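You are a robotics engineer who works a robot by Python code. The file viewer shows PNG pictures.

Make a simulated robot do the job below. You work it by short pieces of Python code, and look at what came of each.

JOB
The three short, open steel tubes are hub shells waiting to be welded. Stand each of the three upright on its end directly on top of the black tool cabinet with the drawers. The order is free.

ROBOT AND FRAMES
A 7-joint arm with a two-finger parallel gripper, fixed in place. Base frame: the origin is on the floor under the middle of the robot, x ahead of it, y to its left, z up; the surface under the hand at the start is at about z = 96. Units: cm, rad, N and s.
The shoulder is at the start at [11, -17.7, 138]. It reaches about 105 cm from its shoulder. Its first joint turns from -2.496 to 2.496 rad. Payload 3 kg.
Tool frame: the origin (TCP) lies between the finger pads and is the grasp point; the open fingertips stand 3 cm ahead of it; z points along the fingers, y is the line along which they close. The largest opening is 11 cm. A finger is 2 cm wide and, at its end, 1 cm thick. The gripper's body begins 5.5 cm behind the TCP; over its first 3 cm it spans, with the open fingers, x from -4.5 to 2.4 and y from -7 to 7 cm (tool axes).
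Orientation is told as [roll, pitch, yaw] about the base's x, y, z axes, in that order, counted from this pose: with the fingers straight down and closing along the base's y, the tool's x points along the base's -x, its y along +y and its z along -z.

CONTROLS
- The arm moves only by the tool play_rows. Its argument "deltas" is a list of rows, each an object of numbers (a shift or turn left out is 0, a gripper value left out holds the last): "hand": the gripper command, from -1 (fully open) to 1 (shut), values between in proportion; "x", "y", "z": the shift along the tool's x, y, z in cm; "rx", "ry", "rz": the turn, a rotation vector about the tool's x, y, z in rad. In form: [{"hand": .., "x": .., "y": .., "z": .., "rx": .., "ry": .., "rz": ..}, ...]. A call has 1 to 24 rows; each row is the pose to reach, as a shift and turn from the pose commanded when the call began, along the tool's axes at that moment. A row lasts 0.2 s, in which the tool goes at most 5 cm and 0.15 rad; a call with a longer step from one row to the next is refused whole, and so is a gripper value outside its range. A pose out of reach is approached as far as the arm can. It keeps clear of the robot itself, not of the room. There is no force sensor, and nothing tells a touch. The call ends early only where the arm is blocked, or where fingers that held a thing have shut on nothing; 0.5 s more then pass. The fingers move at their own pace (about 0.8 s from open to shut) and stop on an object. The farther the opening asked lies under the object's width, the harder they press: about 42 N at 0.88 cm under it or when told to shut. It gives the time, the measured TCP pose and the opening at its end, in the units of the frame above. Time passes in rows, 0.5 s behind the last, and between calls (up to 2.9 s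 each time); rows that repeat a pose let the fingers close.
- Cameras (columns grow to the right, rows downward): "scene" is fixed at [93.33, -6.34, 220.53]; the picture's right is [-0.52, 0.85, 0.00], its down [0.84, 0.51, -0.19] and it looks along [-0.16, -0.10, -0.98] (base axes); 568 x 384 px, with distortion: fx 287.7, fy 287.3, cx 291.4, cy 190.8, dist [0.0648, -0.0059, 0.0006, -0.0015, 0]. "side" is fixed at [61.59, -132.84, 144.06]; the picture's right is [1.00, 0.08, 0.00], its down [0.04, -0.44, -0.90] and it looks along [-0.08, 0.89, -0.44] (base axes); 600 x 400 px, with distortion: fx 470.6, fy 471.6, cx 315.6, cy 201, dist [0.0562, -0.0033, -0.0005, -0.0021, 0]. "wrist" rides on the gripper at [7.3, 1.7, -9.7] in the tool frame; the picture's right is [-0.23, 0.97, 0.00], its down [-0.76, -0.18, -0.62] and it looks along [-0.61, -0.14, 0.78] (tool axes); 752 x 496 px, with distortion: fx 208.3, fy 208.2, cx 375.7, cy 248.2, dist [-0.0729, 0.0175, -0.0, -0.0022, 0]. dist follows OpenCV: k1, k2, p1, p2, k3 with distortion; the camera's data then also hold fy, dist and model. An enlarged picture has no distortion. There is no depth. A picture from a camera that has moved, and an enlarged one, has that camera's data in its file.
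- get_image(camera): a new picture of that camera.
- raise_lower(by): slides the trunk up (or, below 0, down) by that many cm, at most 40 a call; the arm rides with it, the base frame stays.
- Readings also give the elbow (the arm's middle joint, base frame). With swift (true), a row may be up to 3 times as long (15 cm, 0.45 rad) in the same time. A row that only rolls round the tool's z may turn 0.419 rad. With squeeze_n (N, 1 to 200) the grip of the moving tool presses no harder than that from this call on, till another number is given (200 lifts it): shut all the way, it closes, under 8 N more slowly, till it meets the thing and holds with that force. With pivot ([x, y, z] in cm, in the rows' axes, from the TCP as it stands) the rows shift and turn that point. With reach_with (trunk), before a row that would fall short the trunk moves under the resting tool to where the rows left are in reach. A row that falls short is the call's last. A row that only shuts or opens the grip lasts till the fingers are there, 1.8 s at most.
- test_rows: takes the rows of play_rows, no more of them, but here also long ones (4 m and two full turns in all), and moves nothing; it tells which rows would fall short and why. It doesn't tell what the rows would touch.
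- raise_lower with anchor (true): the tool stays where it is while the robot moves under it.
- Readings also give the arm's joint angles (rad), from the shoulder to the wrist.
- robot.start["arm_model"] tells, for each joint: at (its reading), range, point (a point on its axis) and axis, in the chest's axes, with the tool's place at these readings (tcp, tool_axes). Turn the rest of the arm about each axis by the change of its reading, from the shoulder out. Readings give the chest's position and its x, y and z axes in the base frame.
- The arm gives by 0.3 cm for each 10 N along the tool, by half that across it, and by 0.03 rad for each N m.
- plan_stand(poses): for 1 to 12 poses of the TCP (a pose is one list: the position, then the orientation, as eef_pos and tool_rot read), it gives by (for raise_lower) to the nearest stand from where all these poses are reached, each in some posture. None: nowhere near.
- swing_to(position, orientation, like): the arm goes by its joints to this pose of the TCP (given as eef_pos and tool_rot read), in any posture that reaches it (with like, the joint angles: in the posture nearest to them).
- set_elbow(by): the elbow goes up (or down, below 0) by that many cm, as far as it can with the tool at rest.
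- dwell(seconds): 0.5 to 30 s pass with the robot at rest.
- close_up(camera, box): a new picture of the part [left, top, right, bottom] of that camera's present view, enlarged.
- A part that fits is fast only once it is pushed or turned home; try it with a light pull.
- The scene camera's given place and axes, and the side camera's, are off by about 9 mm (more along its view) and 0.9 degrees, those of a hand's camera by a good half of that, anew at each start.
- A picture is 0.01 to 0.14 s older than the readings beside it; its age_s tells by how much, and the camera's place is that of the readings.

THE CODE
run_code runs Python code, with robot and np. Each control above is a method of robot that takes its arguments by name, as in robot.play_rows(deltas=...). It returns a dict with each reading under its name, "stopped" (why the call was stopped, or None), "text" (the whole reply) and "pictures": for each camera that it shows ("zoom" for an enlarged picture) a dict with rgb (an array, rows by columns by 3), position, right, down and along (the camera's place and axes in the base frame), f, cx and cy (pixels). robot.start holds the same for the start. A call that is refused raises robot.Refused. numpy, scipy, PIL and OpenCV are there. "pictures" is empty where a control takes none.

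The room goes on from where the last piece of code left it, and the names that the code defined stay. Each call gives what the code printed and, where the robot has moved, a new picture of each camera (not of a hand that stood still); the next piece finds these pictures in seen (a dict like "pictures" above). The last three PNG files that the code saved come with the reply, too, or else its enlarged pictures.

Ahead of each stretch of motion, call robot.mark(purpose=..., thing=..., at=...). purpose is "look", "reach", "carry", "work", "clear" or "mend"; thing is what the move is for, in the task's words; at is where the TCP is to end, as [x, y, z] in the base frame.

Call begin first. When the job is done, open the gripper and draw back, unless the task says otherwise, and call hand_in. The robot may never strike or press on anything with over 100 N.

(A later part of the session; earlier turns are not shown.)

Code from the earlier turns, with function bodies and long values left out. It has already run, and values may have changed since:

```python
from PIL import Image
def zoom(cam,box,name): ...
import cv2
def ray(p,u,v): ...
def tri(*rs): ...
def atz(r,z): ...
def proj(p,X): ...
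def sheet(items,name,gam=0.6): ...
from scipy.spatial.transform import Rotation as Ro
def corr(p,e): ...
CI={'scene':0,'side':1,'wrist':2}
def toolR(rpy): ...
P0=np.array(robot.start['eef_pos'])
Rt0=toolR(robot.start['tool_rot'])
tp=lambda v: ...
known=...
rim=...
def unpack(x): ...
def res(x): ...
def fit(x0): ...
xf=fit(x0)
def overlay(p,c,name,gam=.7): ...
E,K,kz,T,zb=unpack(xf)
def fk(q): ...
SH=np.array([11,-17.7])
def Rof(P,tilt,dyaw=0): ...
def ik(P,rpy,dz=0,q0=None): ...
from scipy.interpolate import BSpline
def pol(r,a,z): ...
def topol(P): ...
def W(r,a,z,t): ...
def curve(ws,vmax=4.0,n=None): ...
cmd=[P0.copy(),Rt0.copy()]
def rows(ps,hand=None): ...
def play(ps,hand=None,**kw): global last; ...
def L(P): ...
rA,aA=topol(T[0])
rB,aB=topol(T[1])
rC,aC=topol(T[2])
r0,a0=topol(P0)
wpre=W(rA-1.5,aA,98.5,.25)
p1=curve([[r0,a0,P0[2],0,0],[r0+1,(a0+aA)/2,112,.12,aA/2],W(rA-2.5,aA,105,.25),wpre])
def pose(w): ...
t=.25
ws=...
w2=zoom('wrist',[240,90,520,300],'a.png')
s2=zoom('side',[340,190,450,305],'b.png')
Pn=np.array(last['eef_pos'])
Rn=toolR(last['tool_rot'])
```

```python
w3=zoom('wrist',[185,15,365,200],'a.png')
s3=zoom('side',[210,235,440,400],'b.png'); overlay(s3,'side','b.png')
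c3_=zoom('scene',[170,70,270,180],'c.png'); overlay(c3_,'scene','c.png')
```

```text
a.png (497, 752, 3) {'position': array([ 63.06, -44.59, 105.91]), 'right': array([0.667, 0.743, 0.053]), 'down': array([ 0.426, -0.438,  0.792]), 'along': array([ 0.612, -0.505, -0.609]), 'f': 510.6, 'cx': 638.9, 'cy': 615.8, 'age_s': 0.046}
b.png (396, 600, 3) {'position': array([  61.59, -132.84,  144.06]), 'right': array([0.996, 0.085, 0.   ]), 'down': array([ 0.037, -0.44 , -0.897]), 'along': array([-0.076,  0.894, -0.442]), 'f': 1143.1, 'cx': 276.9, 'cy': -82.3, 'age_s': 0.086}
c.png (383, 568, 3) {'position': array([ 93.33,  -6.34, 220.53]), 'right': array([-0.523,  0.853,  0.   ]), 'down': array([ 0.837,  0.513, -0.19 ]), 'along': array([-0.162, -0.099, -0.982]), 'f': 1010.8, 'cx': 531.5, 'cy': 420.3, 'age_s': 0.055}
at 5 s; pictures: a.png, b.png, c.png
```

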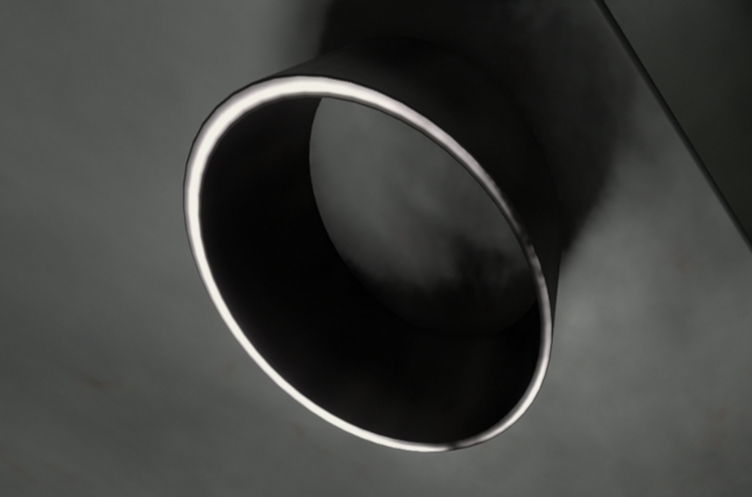

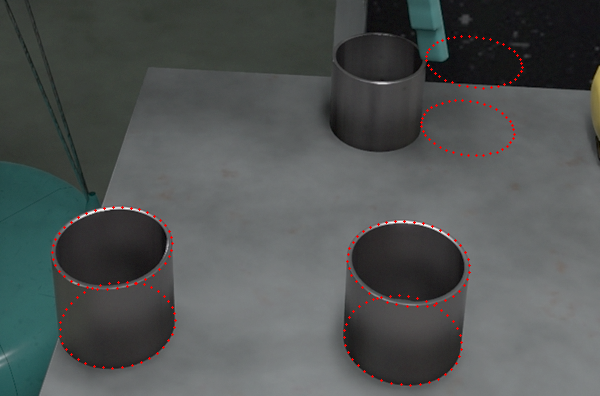

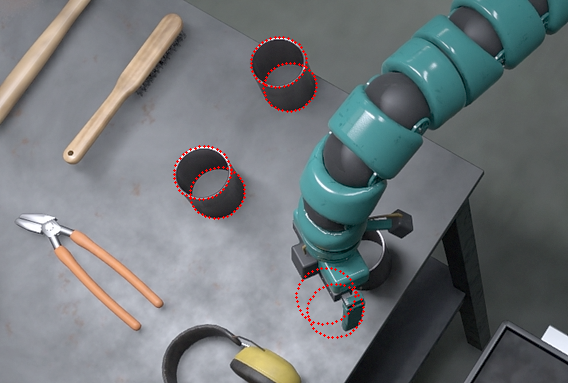

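```python
known+=[('side',s2,(247,242),Pn+Rn@[0,-6.5,3],2),('side',s2,(338,153),Pn+Rn@[0,5.5,3],2)]
rim+=[(3,1,'wrist',w3,[(183,195),(305,75),(552,320),(435,452),(270,378),(470,150),(215,108),(525,410),(205,290)]),
(3,1,'side',s2,[(104,237),(239,238),(171,201),(171,273)]),(3,0,'side',s2,[(167,369)])]
def unpack(x):
    return x[:18].reshape(3,6),x[18:26].reshape(4,2),x[26:28],x[28:-1].reshape(-1,4),x[-1]
xf=fit(np.r_[xf[:40],64,-51.7,92.9,3.85,xf[40]])
E,K,kz,T,zb=unpack(xf)
overlay(w3,'wrist','a.png');overlay(s2,'side','b.png')
print(topol(T[3]),rA,aA)
```

```text
19.62233959339383 124 1.828465828629578
[[ 0.17   0.086 -0.934  0.005 -0.003  0.004]
 [-0.063  0.015 -0.172  0.01   0.007 -0.007]
 [ 0.264  0.36   0.325  0.003 -0.001  0.006]] 
 +- [[0.369, 0.355, 0.314, 0.003, 0.003, 0.002], [0.208, 0.149, 0.32, 0.001, 0.002, 0.002], [0.065, 0.076, 0.085, 0.003, 0.002, 0.002]]
[[ 63.799 -28.238]
 [108.119 -28.202]
 [ 63.754  37.771]
 [107.928  37.848]] 
 +- [[0.07, 0.106], [0.134, 0.162], [0.146, 0.243], [0.179, 0.224]]
[95.728 96.837] 
 +- [0.089, 0.077]
[[ 71.703 -51.923  92.724   3.895]
 [ 65.777 -76.054  92.686   3.883]
 [ 46.687 -76.436  92.745   3.841]
 [ 63.898 -51.982  92.668   3.866]] 
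 +- [[0.084, 0.131, 0.096, 0.033], [0.111, 0.162, 0.127, 0.039], [0.129, 0.171, 0.133, 0.039], [0.069, 0.078, 0.088, 0.042]]
86.0724634347494 
 +- 0.107
(np.float64(63.03587548414038), np.float64(-0.5750241717710295)) 69.7094890525276 -0.5099443535295801
at 5 s; pictures: a.png, b.png
```

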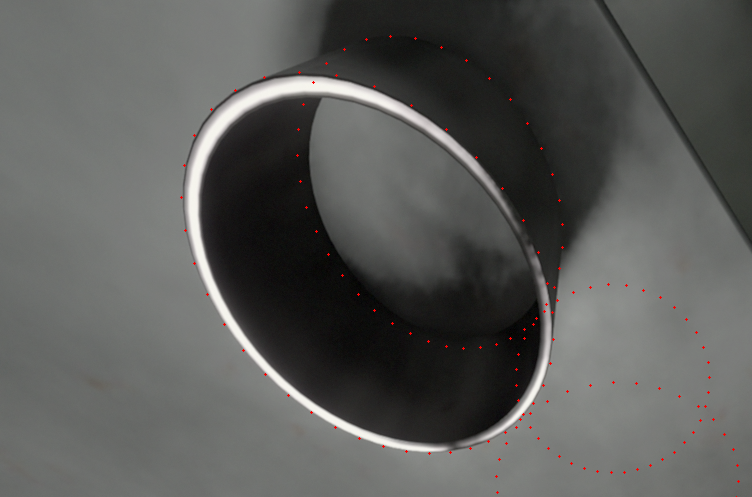

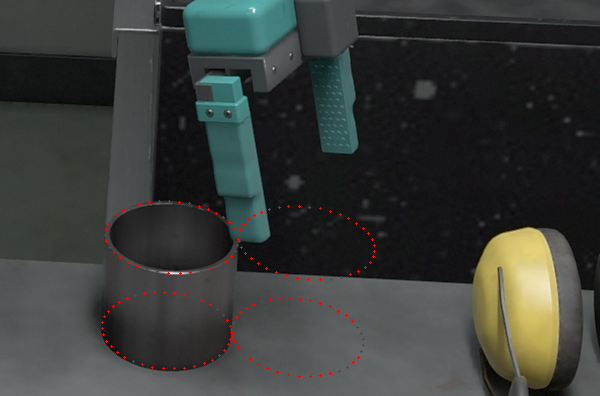

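```python
rA,aA=topol(T[3]);rB,aB=topol(T[1]);rC,aC=topol(T[2])
zg=zb+4.2
def clear(ps,t,ztop):
    m=99
    F=np.array([[x,s*y,z] for x in(-1,0,1) for s in(-1,1) for y in(5.5,6.5) for z in np.linspace(-5,3,9)])
    for (Pa,Ra),(Pb,Rb) in zip(ps[:-1],ps[1:]):
        for u in(0,.25,.5,.75,1):
            X=(1-u)*(Pa+F@Ra.T)+u*(Pb+F@Rb.T)
            m=min(m,np.hypot(np.maximum(0,np.linalg.norm(X[:,:2]-t[:2],axis=1)-3.87),np.maximum(0,X[:,2]-ztop)).min())
    return round(m,2)
tA=.2
wg=W(rA,aA,zg,tA)
p2=curve([wpre,W(rA+.3,aA,98,tA),W(rA,aA,95,tA),wg],vmax=2.5)
tx=robot.test_rows(deltas=rows(p2))['text']; c=clear(p2,T[3],92.7); print(len(p2),tx,c)
assert 'every row' in tx and c>1.2
robot.mark(purpose='reach',thing='first hub shell (steel tube)',at=L(p2[-1][0]))
play(p2,hand=-1)
overlay(zoom('wrist',[240,130,520,330],'a.png'),'wrist','a.png')
overlay(zoom('side',[310,210,420,315],'b.png'),'side','b.png')
```

```text
8 every row is in reach 1.51
clock: 7.4
eef_pos: [63.69, -51.77, 90.41]
tool_rot: [0.0, -0.198, -0.574]
grip_width: 10.98
joint angles: [1.185, 0.269, -0.538, 0.274, -0.749, -0.627, -0.12]
elbow: [43.58, -35.47, 108.8]
joints allow a turn about the tool's z of: [3.142, -2.967]
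trunk travel left (down, up): [-68.7, 20.3]
chest position: [0.18, -0.41, 129.54]
chest axes: [[1.0, 0.0001, -0.0017], [-0.0001, 1.0, 0.0024], [0.0017, -0.0024, 1.0]]
err [-0.208  0.212  0.138] [0.001 0.002 0.001]
a.png (497, 752, 3) {'position': array([ 57.17, -45.33,  98.31]), 'right': array([0.717, 0.696, 0.045]), 'down': array([ 0.427, -0.488,  0.761]), 'along': array([ 0.552, -0.526, -0.647]), 'f': 491.0, 'cx': 362.4, 'cy': 294.9, 'age_s': 0.027}
b.png (396, 600, 3) {'position': array([  61.59, -132.84,  144.06]), 'right': array([0.996, 0.085, 0.   ]), 'down': array([ 0.037, -0.44 , -0.897]), 'along': array([-0.076,  0.894, -0.442]), 'f': 1782.7, 'cx': 113.1, 'cy': -34.1, 'age_s': 0.1}
at 7 s; pictures: scene, wrist, side, a.png, b.png
```

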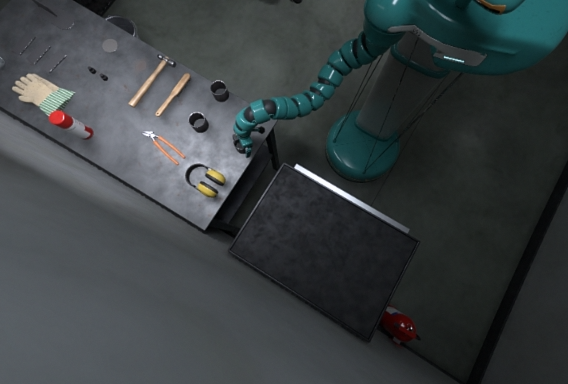

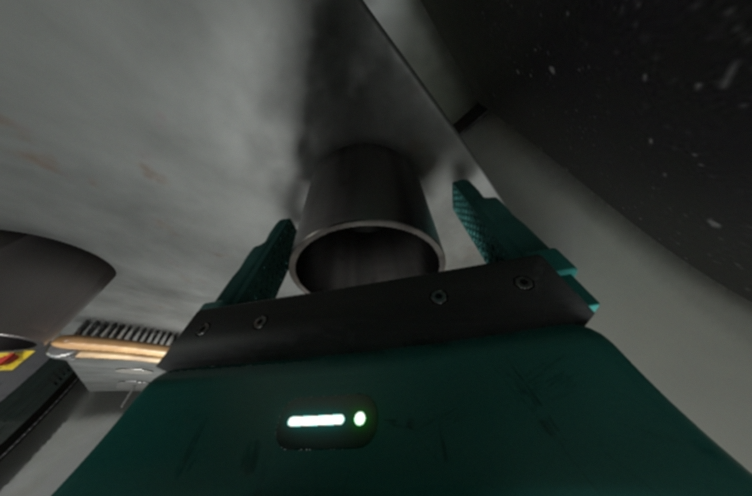

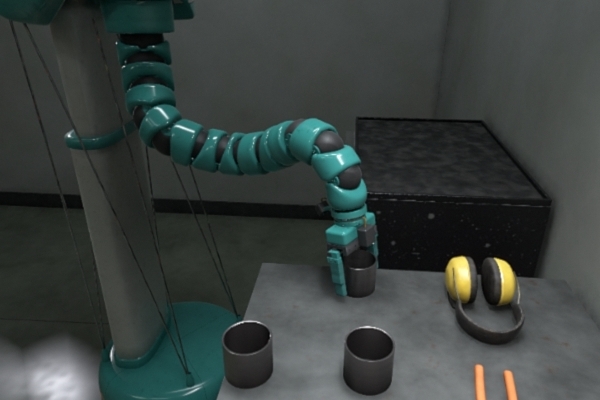

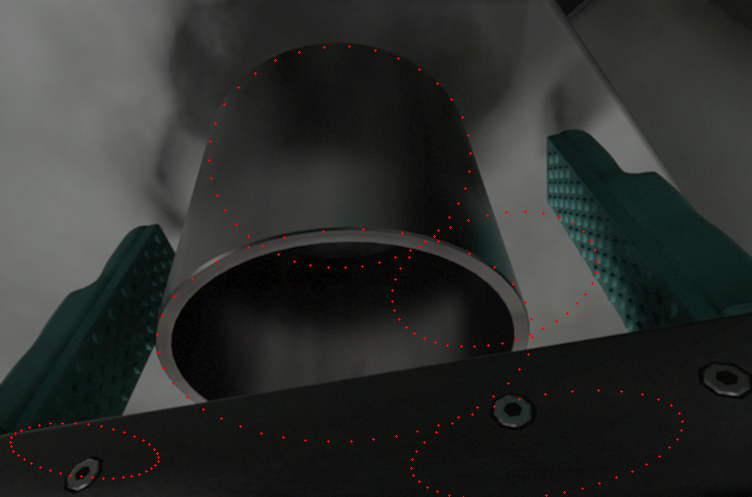

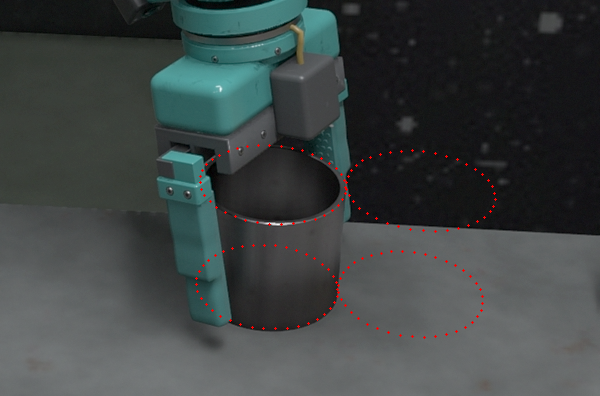

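```python
play([tuple(cmd)],hand=1)
gA=(np.array(last['eef_pos']),toolR(last['tool_rot']))
hA=zoom('wrist',[240,130,520,330],'a.png');overlay(hA,'wrist','a.png')
aP=.38; zp=kz[0]+4.2
wA1=W(69.5,aP,zp+2,tA)
p3=curve([wg,W(rA+.5,aA,97,tA),W(69,aA+.1,106.5,tA),W(69.5,aP-.15,106,tA),W(69.5,aP,105.5,tA),wA1],vmax=4.4)
print(len(p3),robot.test_rows(deltas=rows(p3))['text']);print(np.array([p for p,R in p3]).round(1))
```

```text
clock: 8.7
eef_pos: [63.7, -51.9, 90.35]
tool_rot: [0.001, -0.196, -0.574]
grip_width: 7.71
joint angles: [1.187, 0.271, -0.536, 0.272, -0.74, -0.628, -0.117]
elbow: [43.49, -35.33, 108.66]
joints allow a turn about the tool's z of: [3.142, -2.967]
trunk travel left (down, up): [-68.7, 20.3]
chest position: [0.16, -0.4, 129.54]
chest axes: [[1.0, 0.0, -0.0016], [0.0, 1.0, 0.0023], [0.0016, -0.0023, 1.0]]
err [-0.198  0.082  0.078] [0.003 0.003 0.001]
a.png (497, 752, 3) {'position': array([ 57.11, -45.42,  98.38]), 'right': array([0.716, 0.697, 0.045]), 'down': array([ 0.429, -0.489,  0.759]), 'along': array([ 0.551, -0.524, -0.649]), 'f': 491.0, 'cx': 362.4, 'cy': 294.9, 'age_s': 0.029}
23 every row is in reach
[[ 64.  -52.   91.1]
 [ 64.2 -52.   93. ]
 [ 65.  -51.9  95.9]
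 [ 66.7 -51.5  99.5]
 [ 69.2 -50.4 102.6]
 [ 71.8 -47.7 104.4]
 [ 74.  -44.2 105.3]
 [ 75.9 -40.5 105.8]
 [ 77.4 -36.6 106.1]
 [ 78.5 -32.5 106.2]
 [ 79.4 -28.4 106.3]
 [ 80.  -24.3 106.2]
 [ 80.3 -20.1 106.2]
 [ 80.3 -15.9 106.1]
 [ 80.1 -11.7 106.1]
 [ 79.7  -7.5 106. ]
 [ 79.   -3.3 105.9]
 [ 78.    0.8 105.8]
 [ 76.8   4.5 105.6]
 [ 76.    6.9 104.6]
 [ 75.6   7.9 103.2]
 [ 75.5   8.1 102.3]
 [ 75.5   8.1 101.9]]
at 9 s; pictures: scene, wrist, side, a.png
```

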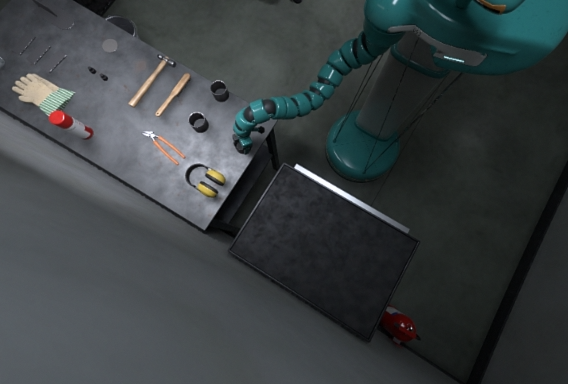

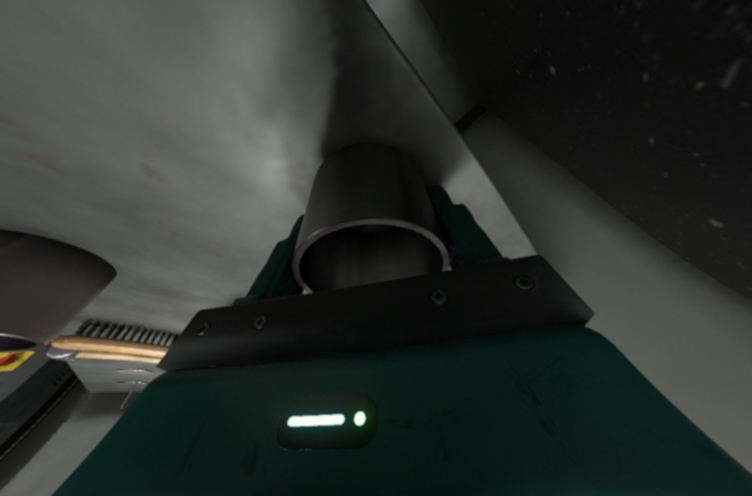

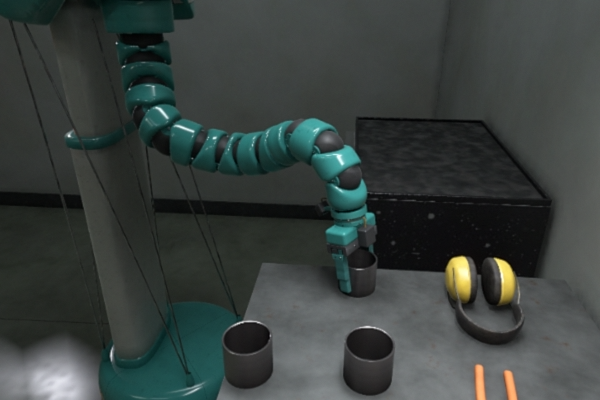

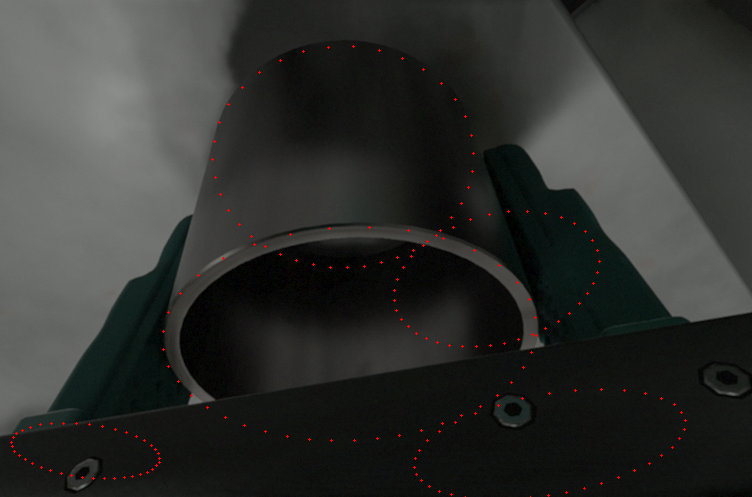

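```python
robot.mark(purpose='carry',thing='first hub shell (steel tube)',at=L(pol(69.5,aP,zp)))
play(p3,hand=1)
def cyl(p,c,cs,name,gam=.6):
    im=(255*(p['rgb']/255.)**gam).astype(np.uint8).copy(); q=corr(p,E[CI[c]]); a=np.linspace(0,2*np.pi,40)
    for x,y,z in cs:
        for u,v in proj(q,np.c_[x+3.87*np.cos(a),y+3.87*np.sin(a),z+0*a]):
            if abs(u)<3000 and abs(v)<3000: cv2.circle(im,(int(round(u)),int(round(v))),1,(255,0,0),-1)
    Image.fromarray(im).save(name)
def zq(cam,box): return robot.close_up(camera=cam,box=box)['pictures']['zoom']
x,y,z=last['eef_pos']; cs=[(x,y,z-4.28),(x,y,z+2.33)]
cyl(zq('wrist',[240,130,520,330]),'wrist',cs,'a.png');cyl(zq('side',[350,100,450,180]),'side',cs,'b.png')
```

```text
clock: 13.7
eef_pos: [75.33, 8.2, 101.89]
tool_rot: [0.002, -0.197, 0.376]
grip_width: 7.7
joint angles: [0.319, 0.555, -0.475, 0.042, 0.026, -0.534, 0.262]
elbow: [53.34, -6.25, 125.32]
joints allow a turn about the tool's z of: [2.967, -3.142]
trunk travel left (down, up): [-68.7, 20.3]
chest position: [0.31, -0.13, 129.53]
chest axes: [[1.0, 0.0001, -0.0027], [-0.0001, 1.0, 0.0008], [0.0027, -0.0008, 1.0]]
err [-0.212  0.121 -0.038] [ 0.001  0.004 -0.004]
at 14 s; pictures: scene, wrist, side, a.png, b.png
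```

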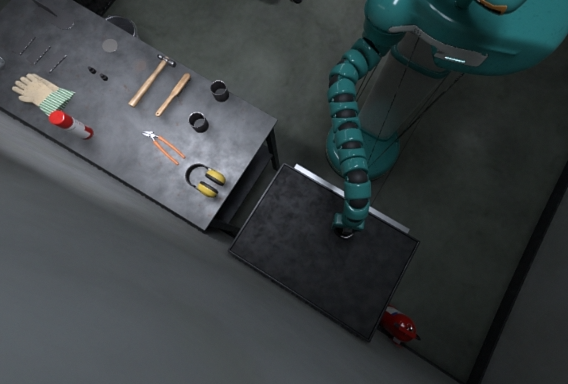

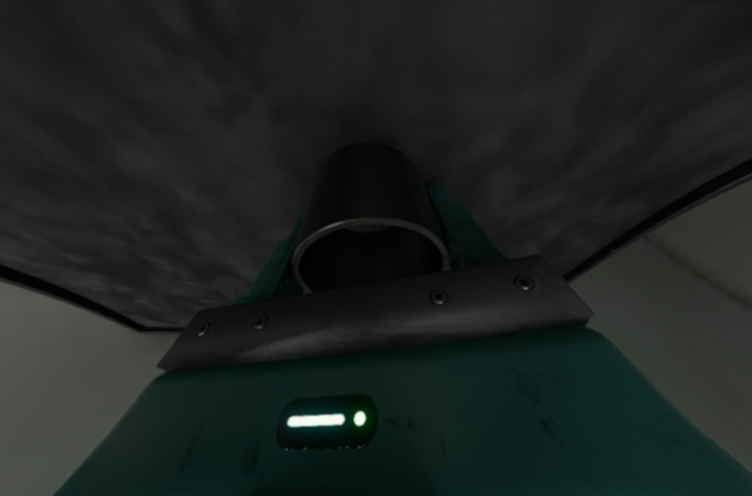

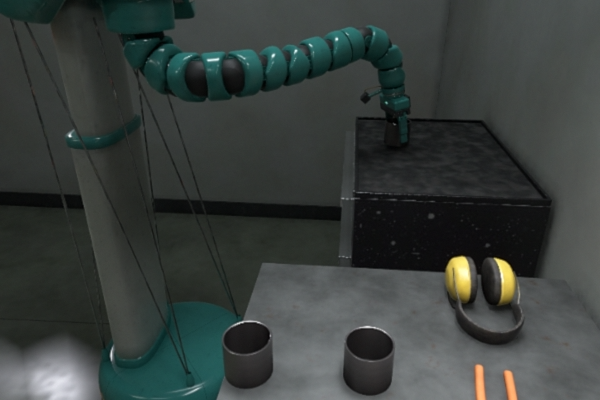

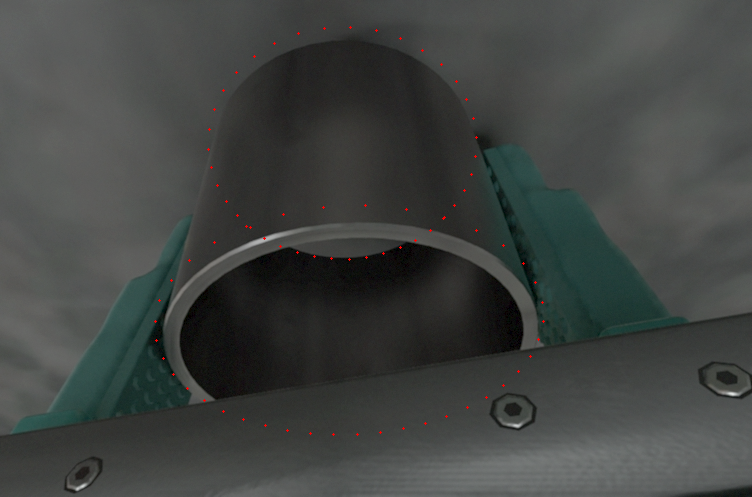

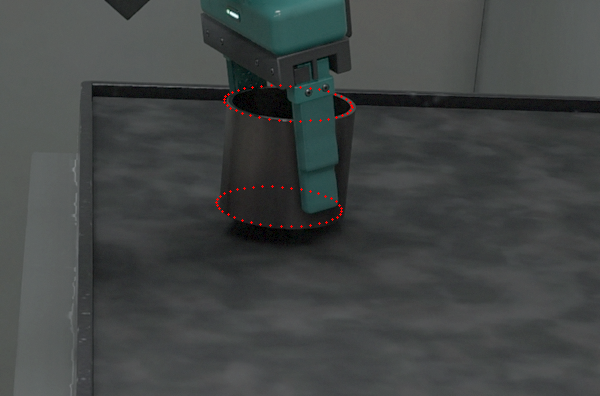

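```python
wA2=W(69.5,aP,zp,tA)
play([pose(W(69.5,aP,zp+d,tA)) for d in(1.2,.55,.15,0)],hand=1)
x,y,z=last['eef_pos']; cs=[(x+.2,y,kz[0])]
cyl(zq('wrist',[240,130,520,330]),'wrist',cs,'a.png');cyl(zq('side',[350,100,450,180]),'side',[],'b.png')
```

```text
clock: 14.7
eef_pos: [75.4, 8.23, 100.5]
tool_rot: [0.002, -0.197, 0.376]
grip_width: 7.7
joint angles: [0.321, 0.552, -0.476, 0.031, 0.016, -0.518, 0.262]
elbow: [53.44, -6.28, 124.57]
joints allow a turn about the tool's z of: [2.967, -3.142]
trunk travel left (down, up): [-68.7, 20.3]
chest position: [0.24, -0.03, 129.68]
chest axes: [[1.0, 0.0, -0.0018], [0.0, 1.0, 0.0008], [0.0018, -0.0008, 1.0]]
err [-0.142  0.151  0.572] [ 0.001  0.004 -0.004]
at 15 s; pictures: scene, wrist, side, a.png, b.png
```

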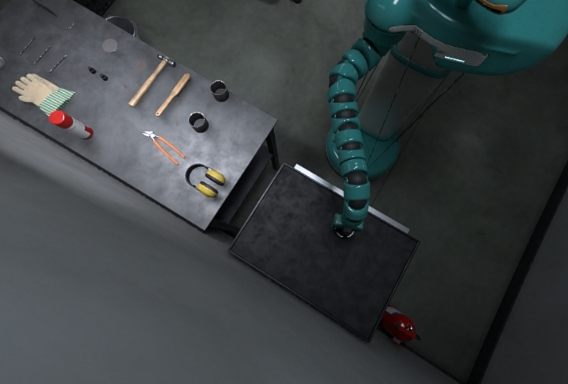

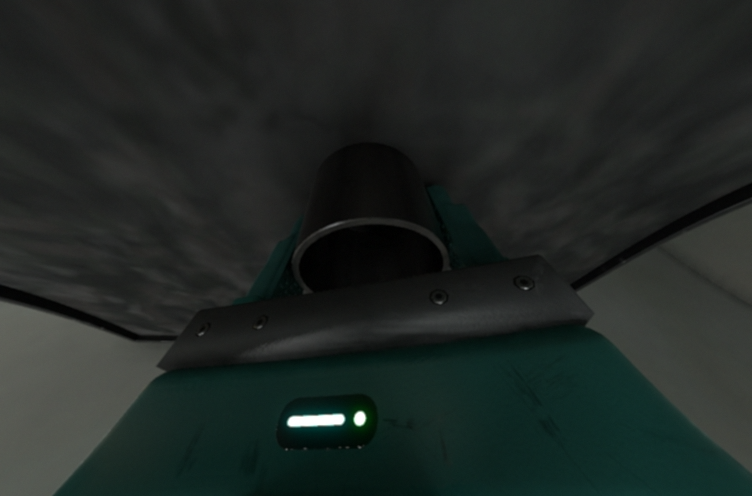

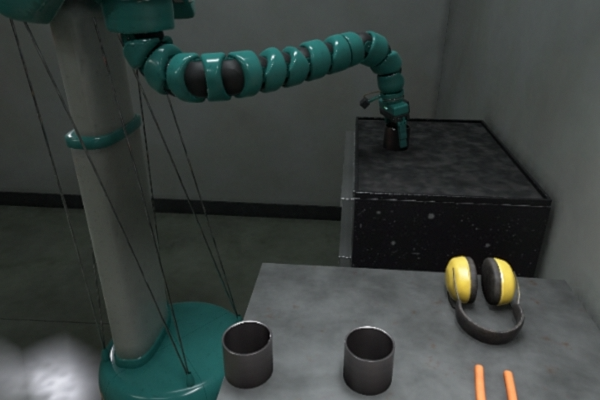

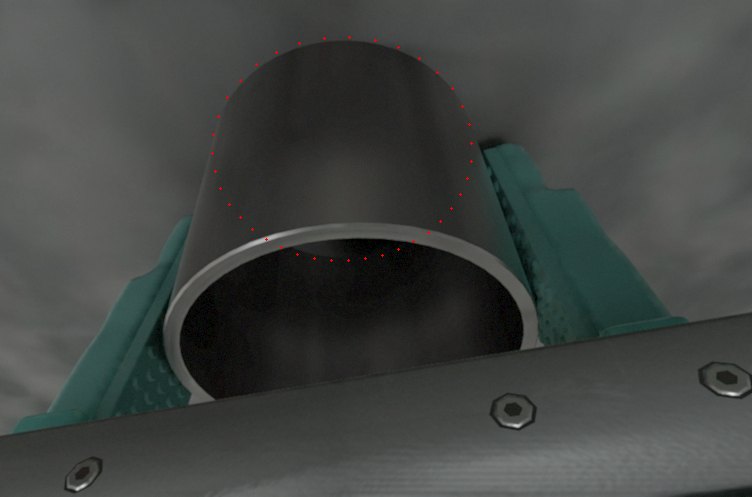

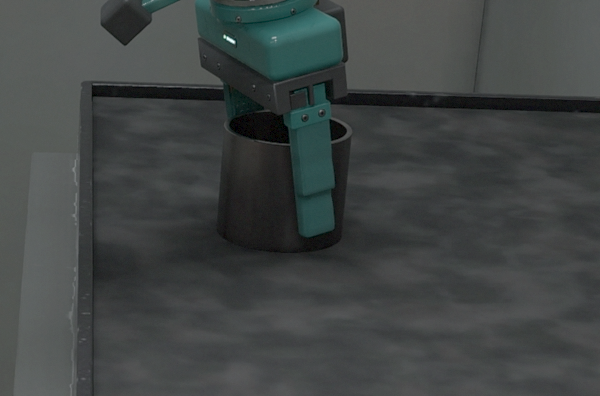

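```python
zc=96.2; zp=100.35; tB=.7
placed=[np.array([x+.2,y])]
wup=W(69,aP-.03,108.3,tA+.02)
p4=curve([wA2,W(69.2,aP,104,tA),W(69,aP,107.5,tA),wup],vmax=3.5)
wpreB=W(rB-4,aB,97,tB)
p5=curve([wup,W(70,aP-.15,109.5,.28),W(73,aB+.25,108,.62),W(rB-6,aB,102,tB),wpreB],vmax=4.85)
tx=robot.test_rows(deltas=rows(p4[-1:]+p5[1:]))['text']; c=clear(p4+p5,placed[0],zc+6.6)
print(len(p4),len(p5),tx,c,clear(p5,T[1],92.7));print(np.array([p for p,R in p4+p5]).round(1))
assert 'every row' in tx and c>1.2 and len(p5)<=24
robot.mark(purpose='clear',thing='first hub shell (steel tube)',at=L(p4[-1][0]))
play([tuple(cmd)]+p4,hand=-1)
robot.mark(purpose='reach',thing='second hub shell (steel tube)',at=L(pol(rB,aB,zg)))
play(p5,hand=-1)
cs=[(*T[1,:2],zb),(*T[1,:2],92.7),(*T[2,:2],zb),(*T[2,:2],92.7)]
cyl(zq('wrist',[240,110,520,330]),'wrist',cs,'a.png');cyl(zq('side',[210,235,440,400]),'side',cs,'b.png')
```

```text
7 23 every row is in reach 1.41 2.69
[[ 75.5   8.1 100.6]
 [ 75.4   8.  102.2]
 [ 75.2   8.  104.6]
 [ 75.2   7.7 106.8]
 [ 75.5   6.8 107.8]
 [ 75.7   6.2 108.2]
 [ 75.8   6.  108.3]
 [ 76.2   5.2 108.4]
 [ 77.    3.3 108.6]
 [ 78.2   0.5 108.8]
 [ 79.5  -3.5 109. ]
 [ 80.6  -8.2 109. ]
 [ 81.4 -13.  109. ]
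 [ 81.8 -17.8 109. ]
 [ 81.9 -22.7 108.9]
 [ 81.7 -27.5 108.8]
 [ 81.1 -32.3 108.7]
 [ 80.2 -37.1 108.5]
 [ 79.  -41.7 108.3]
 [ 77.5 -46.3 108. ]
 [ 75.7 -50.8 107.6]
 [ 73.6 -55.1 107.1]
 [ 71.2 -59.3 106.5]
 [ 68.6 -63.3 105.5]
 [ 65.9 -67.  103.9]
 [ 63.8 -69.9 101.9]
 [ 62.9 -71.8  99.8]
 [ 62.8 -72.7  98.2]
 [ 63.  -73.   97.3]
 [ 63.  -73.1  97. ]]
clock: 17.4
eef_pos: [75.63, 6.13, 108.34]
tool_rot: [0.001, -0.221, 0.353]
grip_width: 11.0
joint angles: [0.374, 0.562, -0.485, 0.093, 0.04, -0.595, 0.262]
elbow: [52.77, -8.17, 127.78]
joints allow a turn about the tool's z of: [2.793, -3.142]
trunk travel left (down, up): [-68.7, 20.3]
chest position: [0.39, -0.22, 129.57]
chest axes: [[1.0, 0.0001, -0.0023], [-0.0001, 1.0, 0.0009], [0.0023, -0.0009, 1.0]]
err [-0.187  0.17   0.04 ] [ 0.001 -0.001  0.003]
clock: 22.5
eef_pos: [62.9, -73.1, 97.1]
tool_rot: [-0.006, -0.701, -0.817]
grip_width: 11.0
joint angles: [1.21, 0.312, -0.337, 0.276, -0.41, -0.468, -0.049]
elbow: [39.31, -46.26, 108.18]
joints allow a turn about the tool's z of: [2.967, -3.491]
trunk travel left (down, up): [-68.7, 20.3]
chest position: [0.29, -0.46, 129.54]
chest axes: [[1.0, 0.0, -0.0015], [0.0, 1.0, 0.0029], [0.0015, -0.0029, 1.0]]
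err [-0.139  0.037  0.1  ] [-0.004  0.003 -0.004]
at 23 s; pictures: scene, wrist, side, a.png, b.png
```

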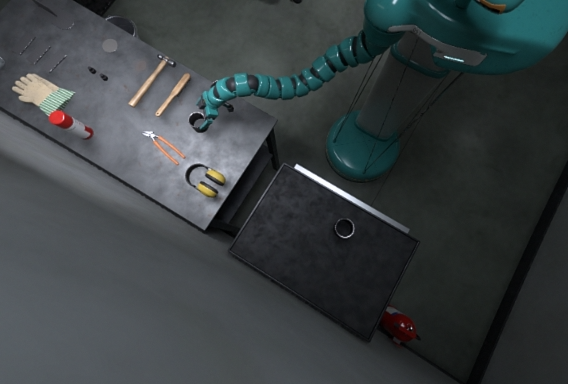

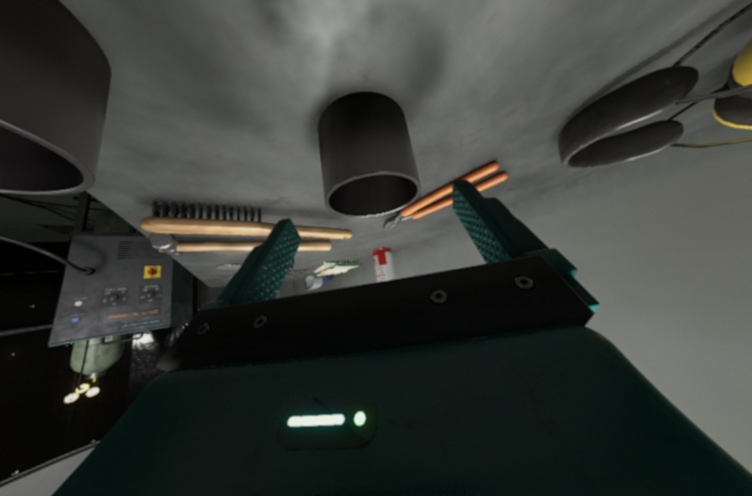

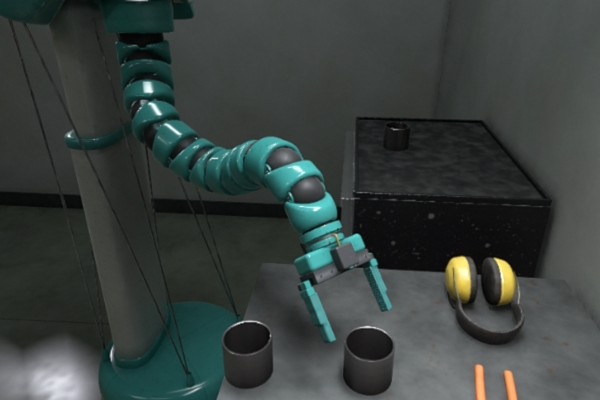

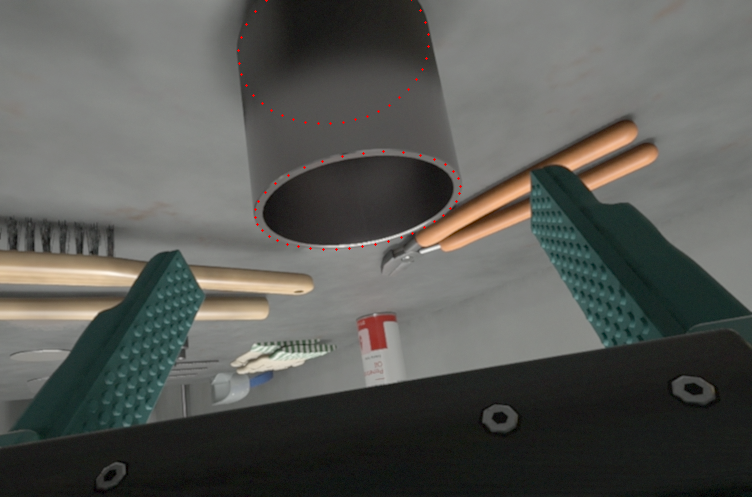

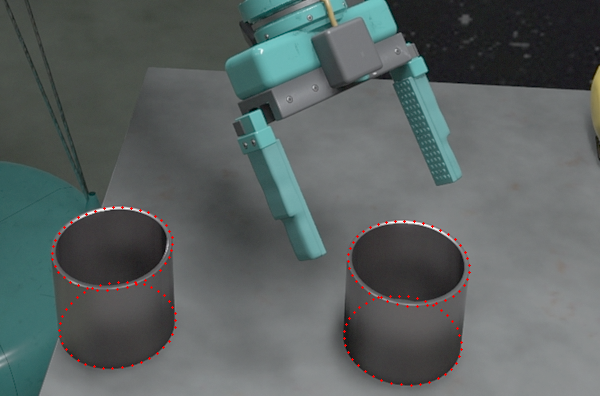

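```python
wgB=W(rB,aB,zg,tB)
p6=curve([wpreB,wgB],vmax=2.5)
tx=robot.test_rows(deltas=rows(p6))['text']; c=clear(p6,T[1],92.7); print(len(p6),tx,c)
assert 'every row' in tx and c>1.2
play(p6,hand=-1)
assert np.linalg.norm(np.array(last['eef_pos'])-cmd[0])<.5
play([tuple(cmd)],hand=1)
gB=(np.array(last['eef_pos']),toolR(last['tool_rot']))
cyl(zq('wrist',[240,110,520,330]),'wrist',cs[:2],'a.png');cyl(zq('side',[280,260,440,400]),'side',cs,'b.png')
aPB=.175
wB2=W(77,aPB,zp,tB)
p7=curve([wgB,W(rB-.3,aB,96,tB),W(78,aB+.15,106.5,tB),W(77,aPB-.15,106.3,tB),W(77,aPB,105.5,tB),W(77,aPB,zp+1.5,tB)],vmax=4.85)
print(len(p7),robot.test_rows(deltas=rows(p7[-24:]))['text']);print(np.array([p for p,R in p7]).round(1))
```

```text
6 every row is in reach 1.63
clock: 24.3
eef_pos: [65.62, -75.81, 90.29]
tool_rot: [-0.006, -0.701, -0.817]
grip_width: 11.0
joint angles: [1.237, 0.379, -0.293, 0.124, -0.316, -0.332, 0.113]
elbow: [38.89, -49.91, 108.4]
joints allow a turn about the tool's z of: [2.967, -3.316]
trunk travel left (down, up): [-68.7, 20.3]
chest position: [0.29, -0.49, 129.52]
chest axes: [[1.0, 0.0, -0.0016], [0.0, 1.0, 0.0031], [0.0016, -0.0031, 1.0]]
err [-0.157  0.244  0.018] [-0.004  0.003 -0.004]
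clock: 25.8
eef_pos: [65.67, -76.06, 90.48]
tool_rot: [-0.007, -0.697, -0.82]
grip_width: 7.77
joint angles: [1.236, 0.38, -0.291, 0.122, -0.312, -0.332, 0.117]
elbow: [39.19, -50.06, 108.97]
joints allow a turn about the tool's z of: [2.967, -3.316]
trunk travel left (down, up): [-68.7, 20.3]
chest position: [0.28, -0.47, 129.51]
chest axes: [[1.0, 0.0, -0.0014], [0.0, 1.0, 0.0029], [0.0014, -0.0029, 1.0]]
err [-0.107 -0.006  0.208] [-0.001  0.006 -0.007]
23 every row is in reach
[[ 65.8 -76.   91.2]
 [ 65.9 -75.7  93.1]
 [ 66.6 -74.7  95.9]
 [ 68.  -72.7  99.2]
 [ 70.  -69.7 102.3]
 [ 72.6 -66.1 104.1]
 [ 75.2 -62.2 105.1]
 [ 77.6 -58.2 105.7]
 [ 79.8 -53.9 106.1]
 [ 81.8 -49.6 106.3]
 [ 83.5 -45.1 106.4]
 [ 85.  -40.6 106.4]
 [ 86.2 -36.  106.4]
 [ 87.1 -31.3 106.3]
 [ 87.7 -26.5 106.3]
 [ 88.  -21.8 106.2]
 [ 88.1 -17.  106.2]
 [ 87.8 -12.2 106. ]
 [ 87.4  -8.2 105.7]
 [ 87.   -5.6 104.6]
 [ 86.9  -4.5 103.2]
 [ 86.8  -4.3 102.2]
 [ 86.8  -4.3 101.8]]
at 26 s; pictures: scene, wrist, side, a.png, b.png
```

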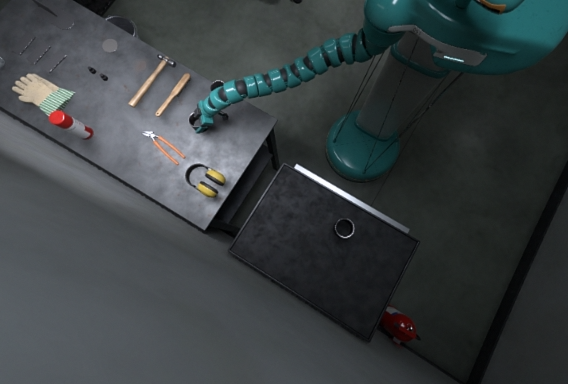

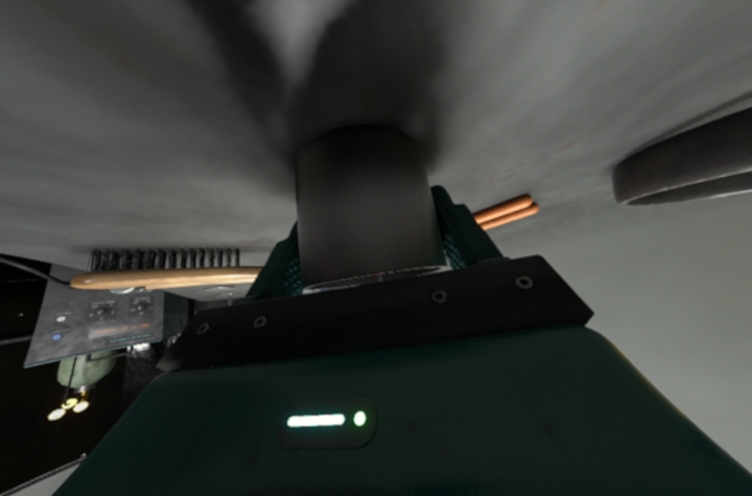

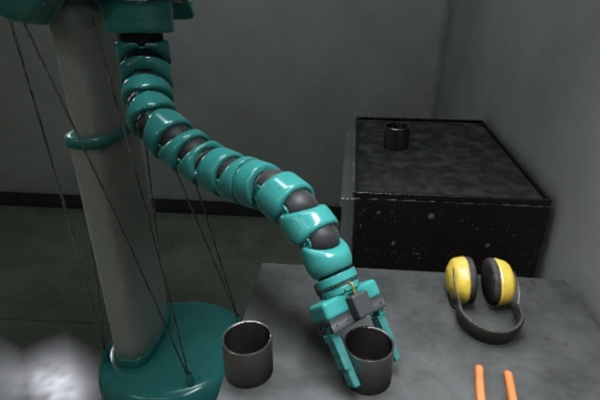

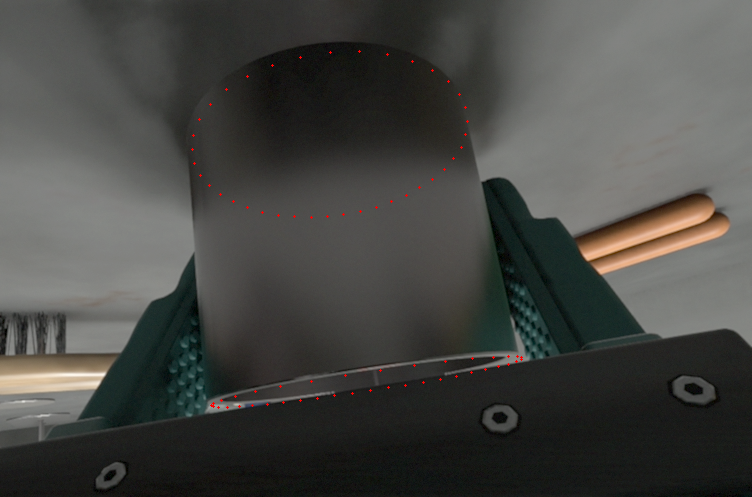

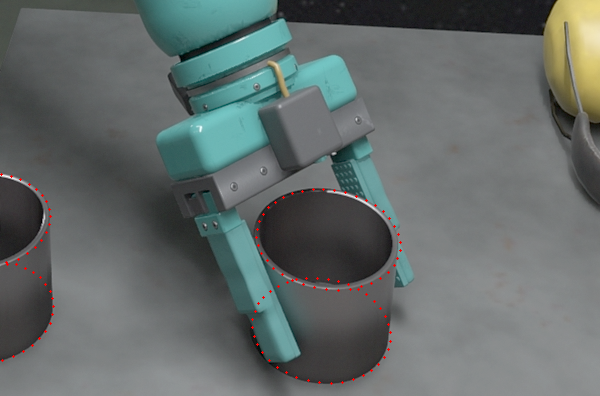

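```python
wB2=W(77,aPB,100.45,tB)
p7=curve([wgB,W(rB-.3,aB,96,tB),W(78,aB+.15,106.5,tB),W(77,aPB-.15,106.3,tB),W(77,aPB,105,tB),wB2],vmax=4.85)
tx=robot.test_rows(deltas=rows(p7))['text'];print(len(p7),tx);print(np.array([p for p,R in p7[-6:]]).round(1))
assert 'every row' in tx
robot.mark(purpose='carry',thing='second hub shell (steel tube)',at=L(p7[-1][0]))
play(p7,hand=1)
x,y,z=last['eef_pos']; cs=[(x,y,zc),(x,y,zc+6.6)]
cyl(zq('wrist',[240,110,520,330]),'wrist',cs,'a.png');cyl(zq('side',[370,100,490,190]),'side',[],'b.png')
```

```text
23 every row is in reach
[[ 87.8 -11.5 105.8]
 [ 87.3  -7.5 105.1]
 [ 87.   -5.2 103.4]
 [ 86.8  -4.4 101.8]
 [ 86.8  -4.3 100.8]
 [ 86.8  -4.3 100.4]]
clock: 30.8
eef_pos: [86.63, -4.13, 100.55]
tool_rot: [0.007, -0.699, 0.169]
grip_width: 7.77
joint angles: [0.539, 0.38, -0.524, 0.162, -0.487, -0.422, 0.127]
elbow: [51.15, -12.9, 114.17]
joints allow a turn about the tool's z of: [2.967, -3.316]
trunk travel left (down, up): [-68.7, 20.3]
chest position: [0.28, -0.06, 129.5]
chest axes: [[1.0, 0.0001, -0.0026], [-0.0001, 1.0, 0.0012], [0.0026, -0.0012, 1.0]]
err [-0.194  0.164  0.1  ] [ 0.005  0.002 -0.001]
at 31 s; pictures: scene, wrist, side, a.png, b.png
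```

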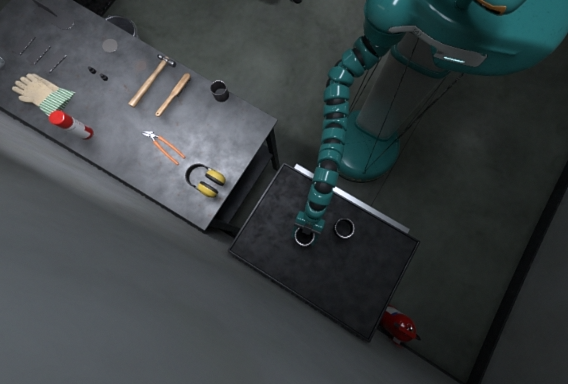

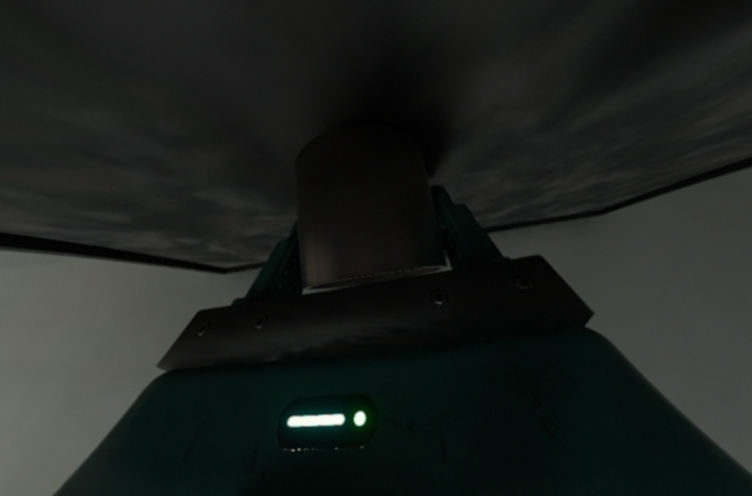

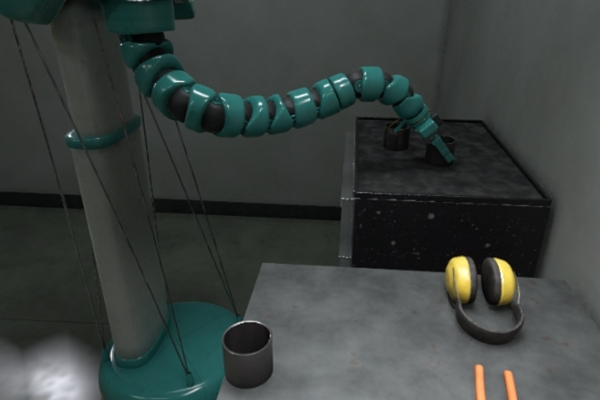

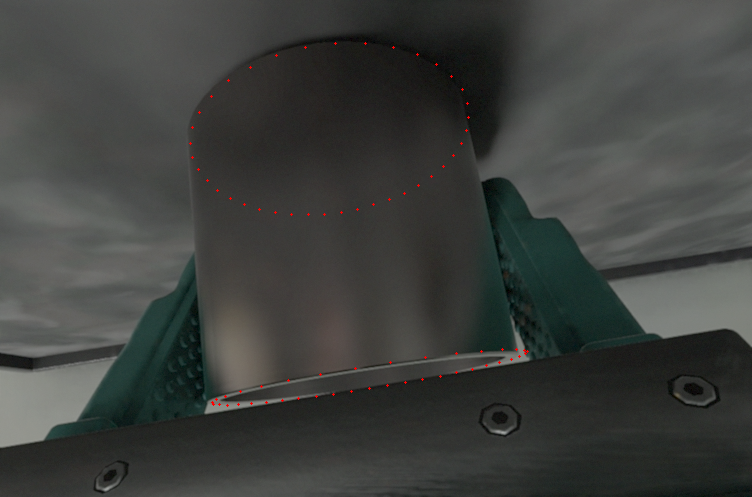

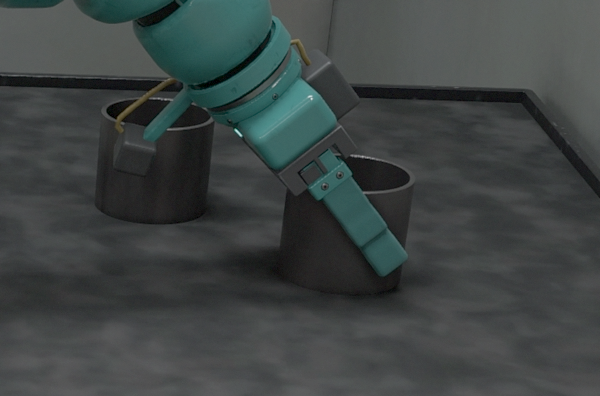

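```python
placed.append(np.array([x,y])); tC=.2
wup=W(73.5,aPB-.03,108,.62)
p8=curve([wB2,W(75.5,aPB,104,tB-.02),W(74,aPB,107.2,.65),wup],vmax=3.5)
wpreC=W(rC-1.2,aC,97.8,tC)
p9=curve([wup,W(72,aPB-.15,109,.52),W(68,aC+.25,107,.25),W(rC-1.8,aC,103,tC),wpreC],vmax=4.85)
tx=robot.test_rows(deltas=rows(p8[-1:]+p9[1:]))['text']; c=clear(p8+p9,placed[1],zc+6.6)
print(len(p8),len(p9),tx,c,clear(p8+p9,placed[0],zc+6.6),clear(p9,T[2],92.7))
assert 'every row' in tx and c>1.2 and len(p9)<=24
robot.mark(purpose='clear',thing='second hub shell (steel tube)',at=L(p8[-1][0]))
play([tuple(cmd)]+p8,hand=-1)
robot.mark(purpose='reach',thing='third hub shell (steel tube)',at=L(pol(rC,aC,zg)))
play(p9,hand=-1)
cs=[(*T[2,:2],zb),(*T[2,:2],92.7)]
cyl(zq('wrist',[240,90,520,310]),'wrist',cs,'a.png');cyl(zq('side',[150,235,380,400]),'side',cs,'b.png')
```

```text
7 23 every row is in reach 1.36 5.4 2.7
clock: 33.6
eef_pos: [83.53, -6.87, 108.07]
tool_rot: [0.001, -0.62, 0.145]
grip_width: 10.97
joint angles: [0.429, 0.377, -0.49, 0.269, -0.506, -0.565, 0.0]
elbow: [50.73, -11.52, 116.87]
joints allow a turn about the tool's z of: [2.967, -3.142]
trunk travel left (down, up): [-68.7, 20.3]
chest position: [0.21, -0.14, 129.46]
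chest axes: [[1.0, 0.0001, -0.0022], [-0.0001, 1.0, 0.0012], [0.0022, -0.0012, 1.0]]
err [-0.199  0.21   0.07 ] [0.001 0.    0.001]
clock: 38.6
eef_pos: [45.97, -75.22, 97.98]
tool_rot: [0.0, -0.198, -1.025]
grip_width: 10.97
joint angles: [1.833, 0.457, -0.557, 0.11, -0.236, -0.572, 0.222]
elbow: [28.32, -55.05, 119.67]
joints allow a turn about the tool's z of: [2.967, -3.142]
trunk travel left (down, up): [-68.7, 20.3]
chest position: [0.04, -0.35, 129.52]
chest axes: [[1.0, -0.0001, -0.001], [0.0001, 1.0, 0.0033], [0.001, -0.0033, 1.0]]
err [-0.094  0.19   0.18 ] [ 0.002  0.001 -0.   ]
at 39 s; pictures: scene, wrist, side, a.png, b.png
```

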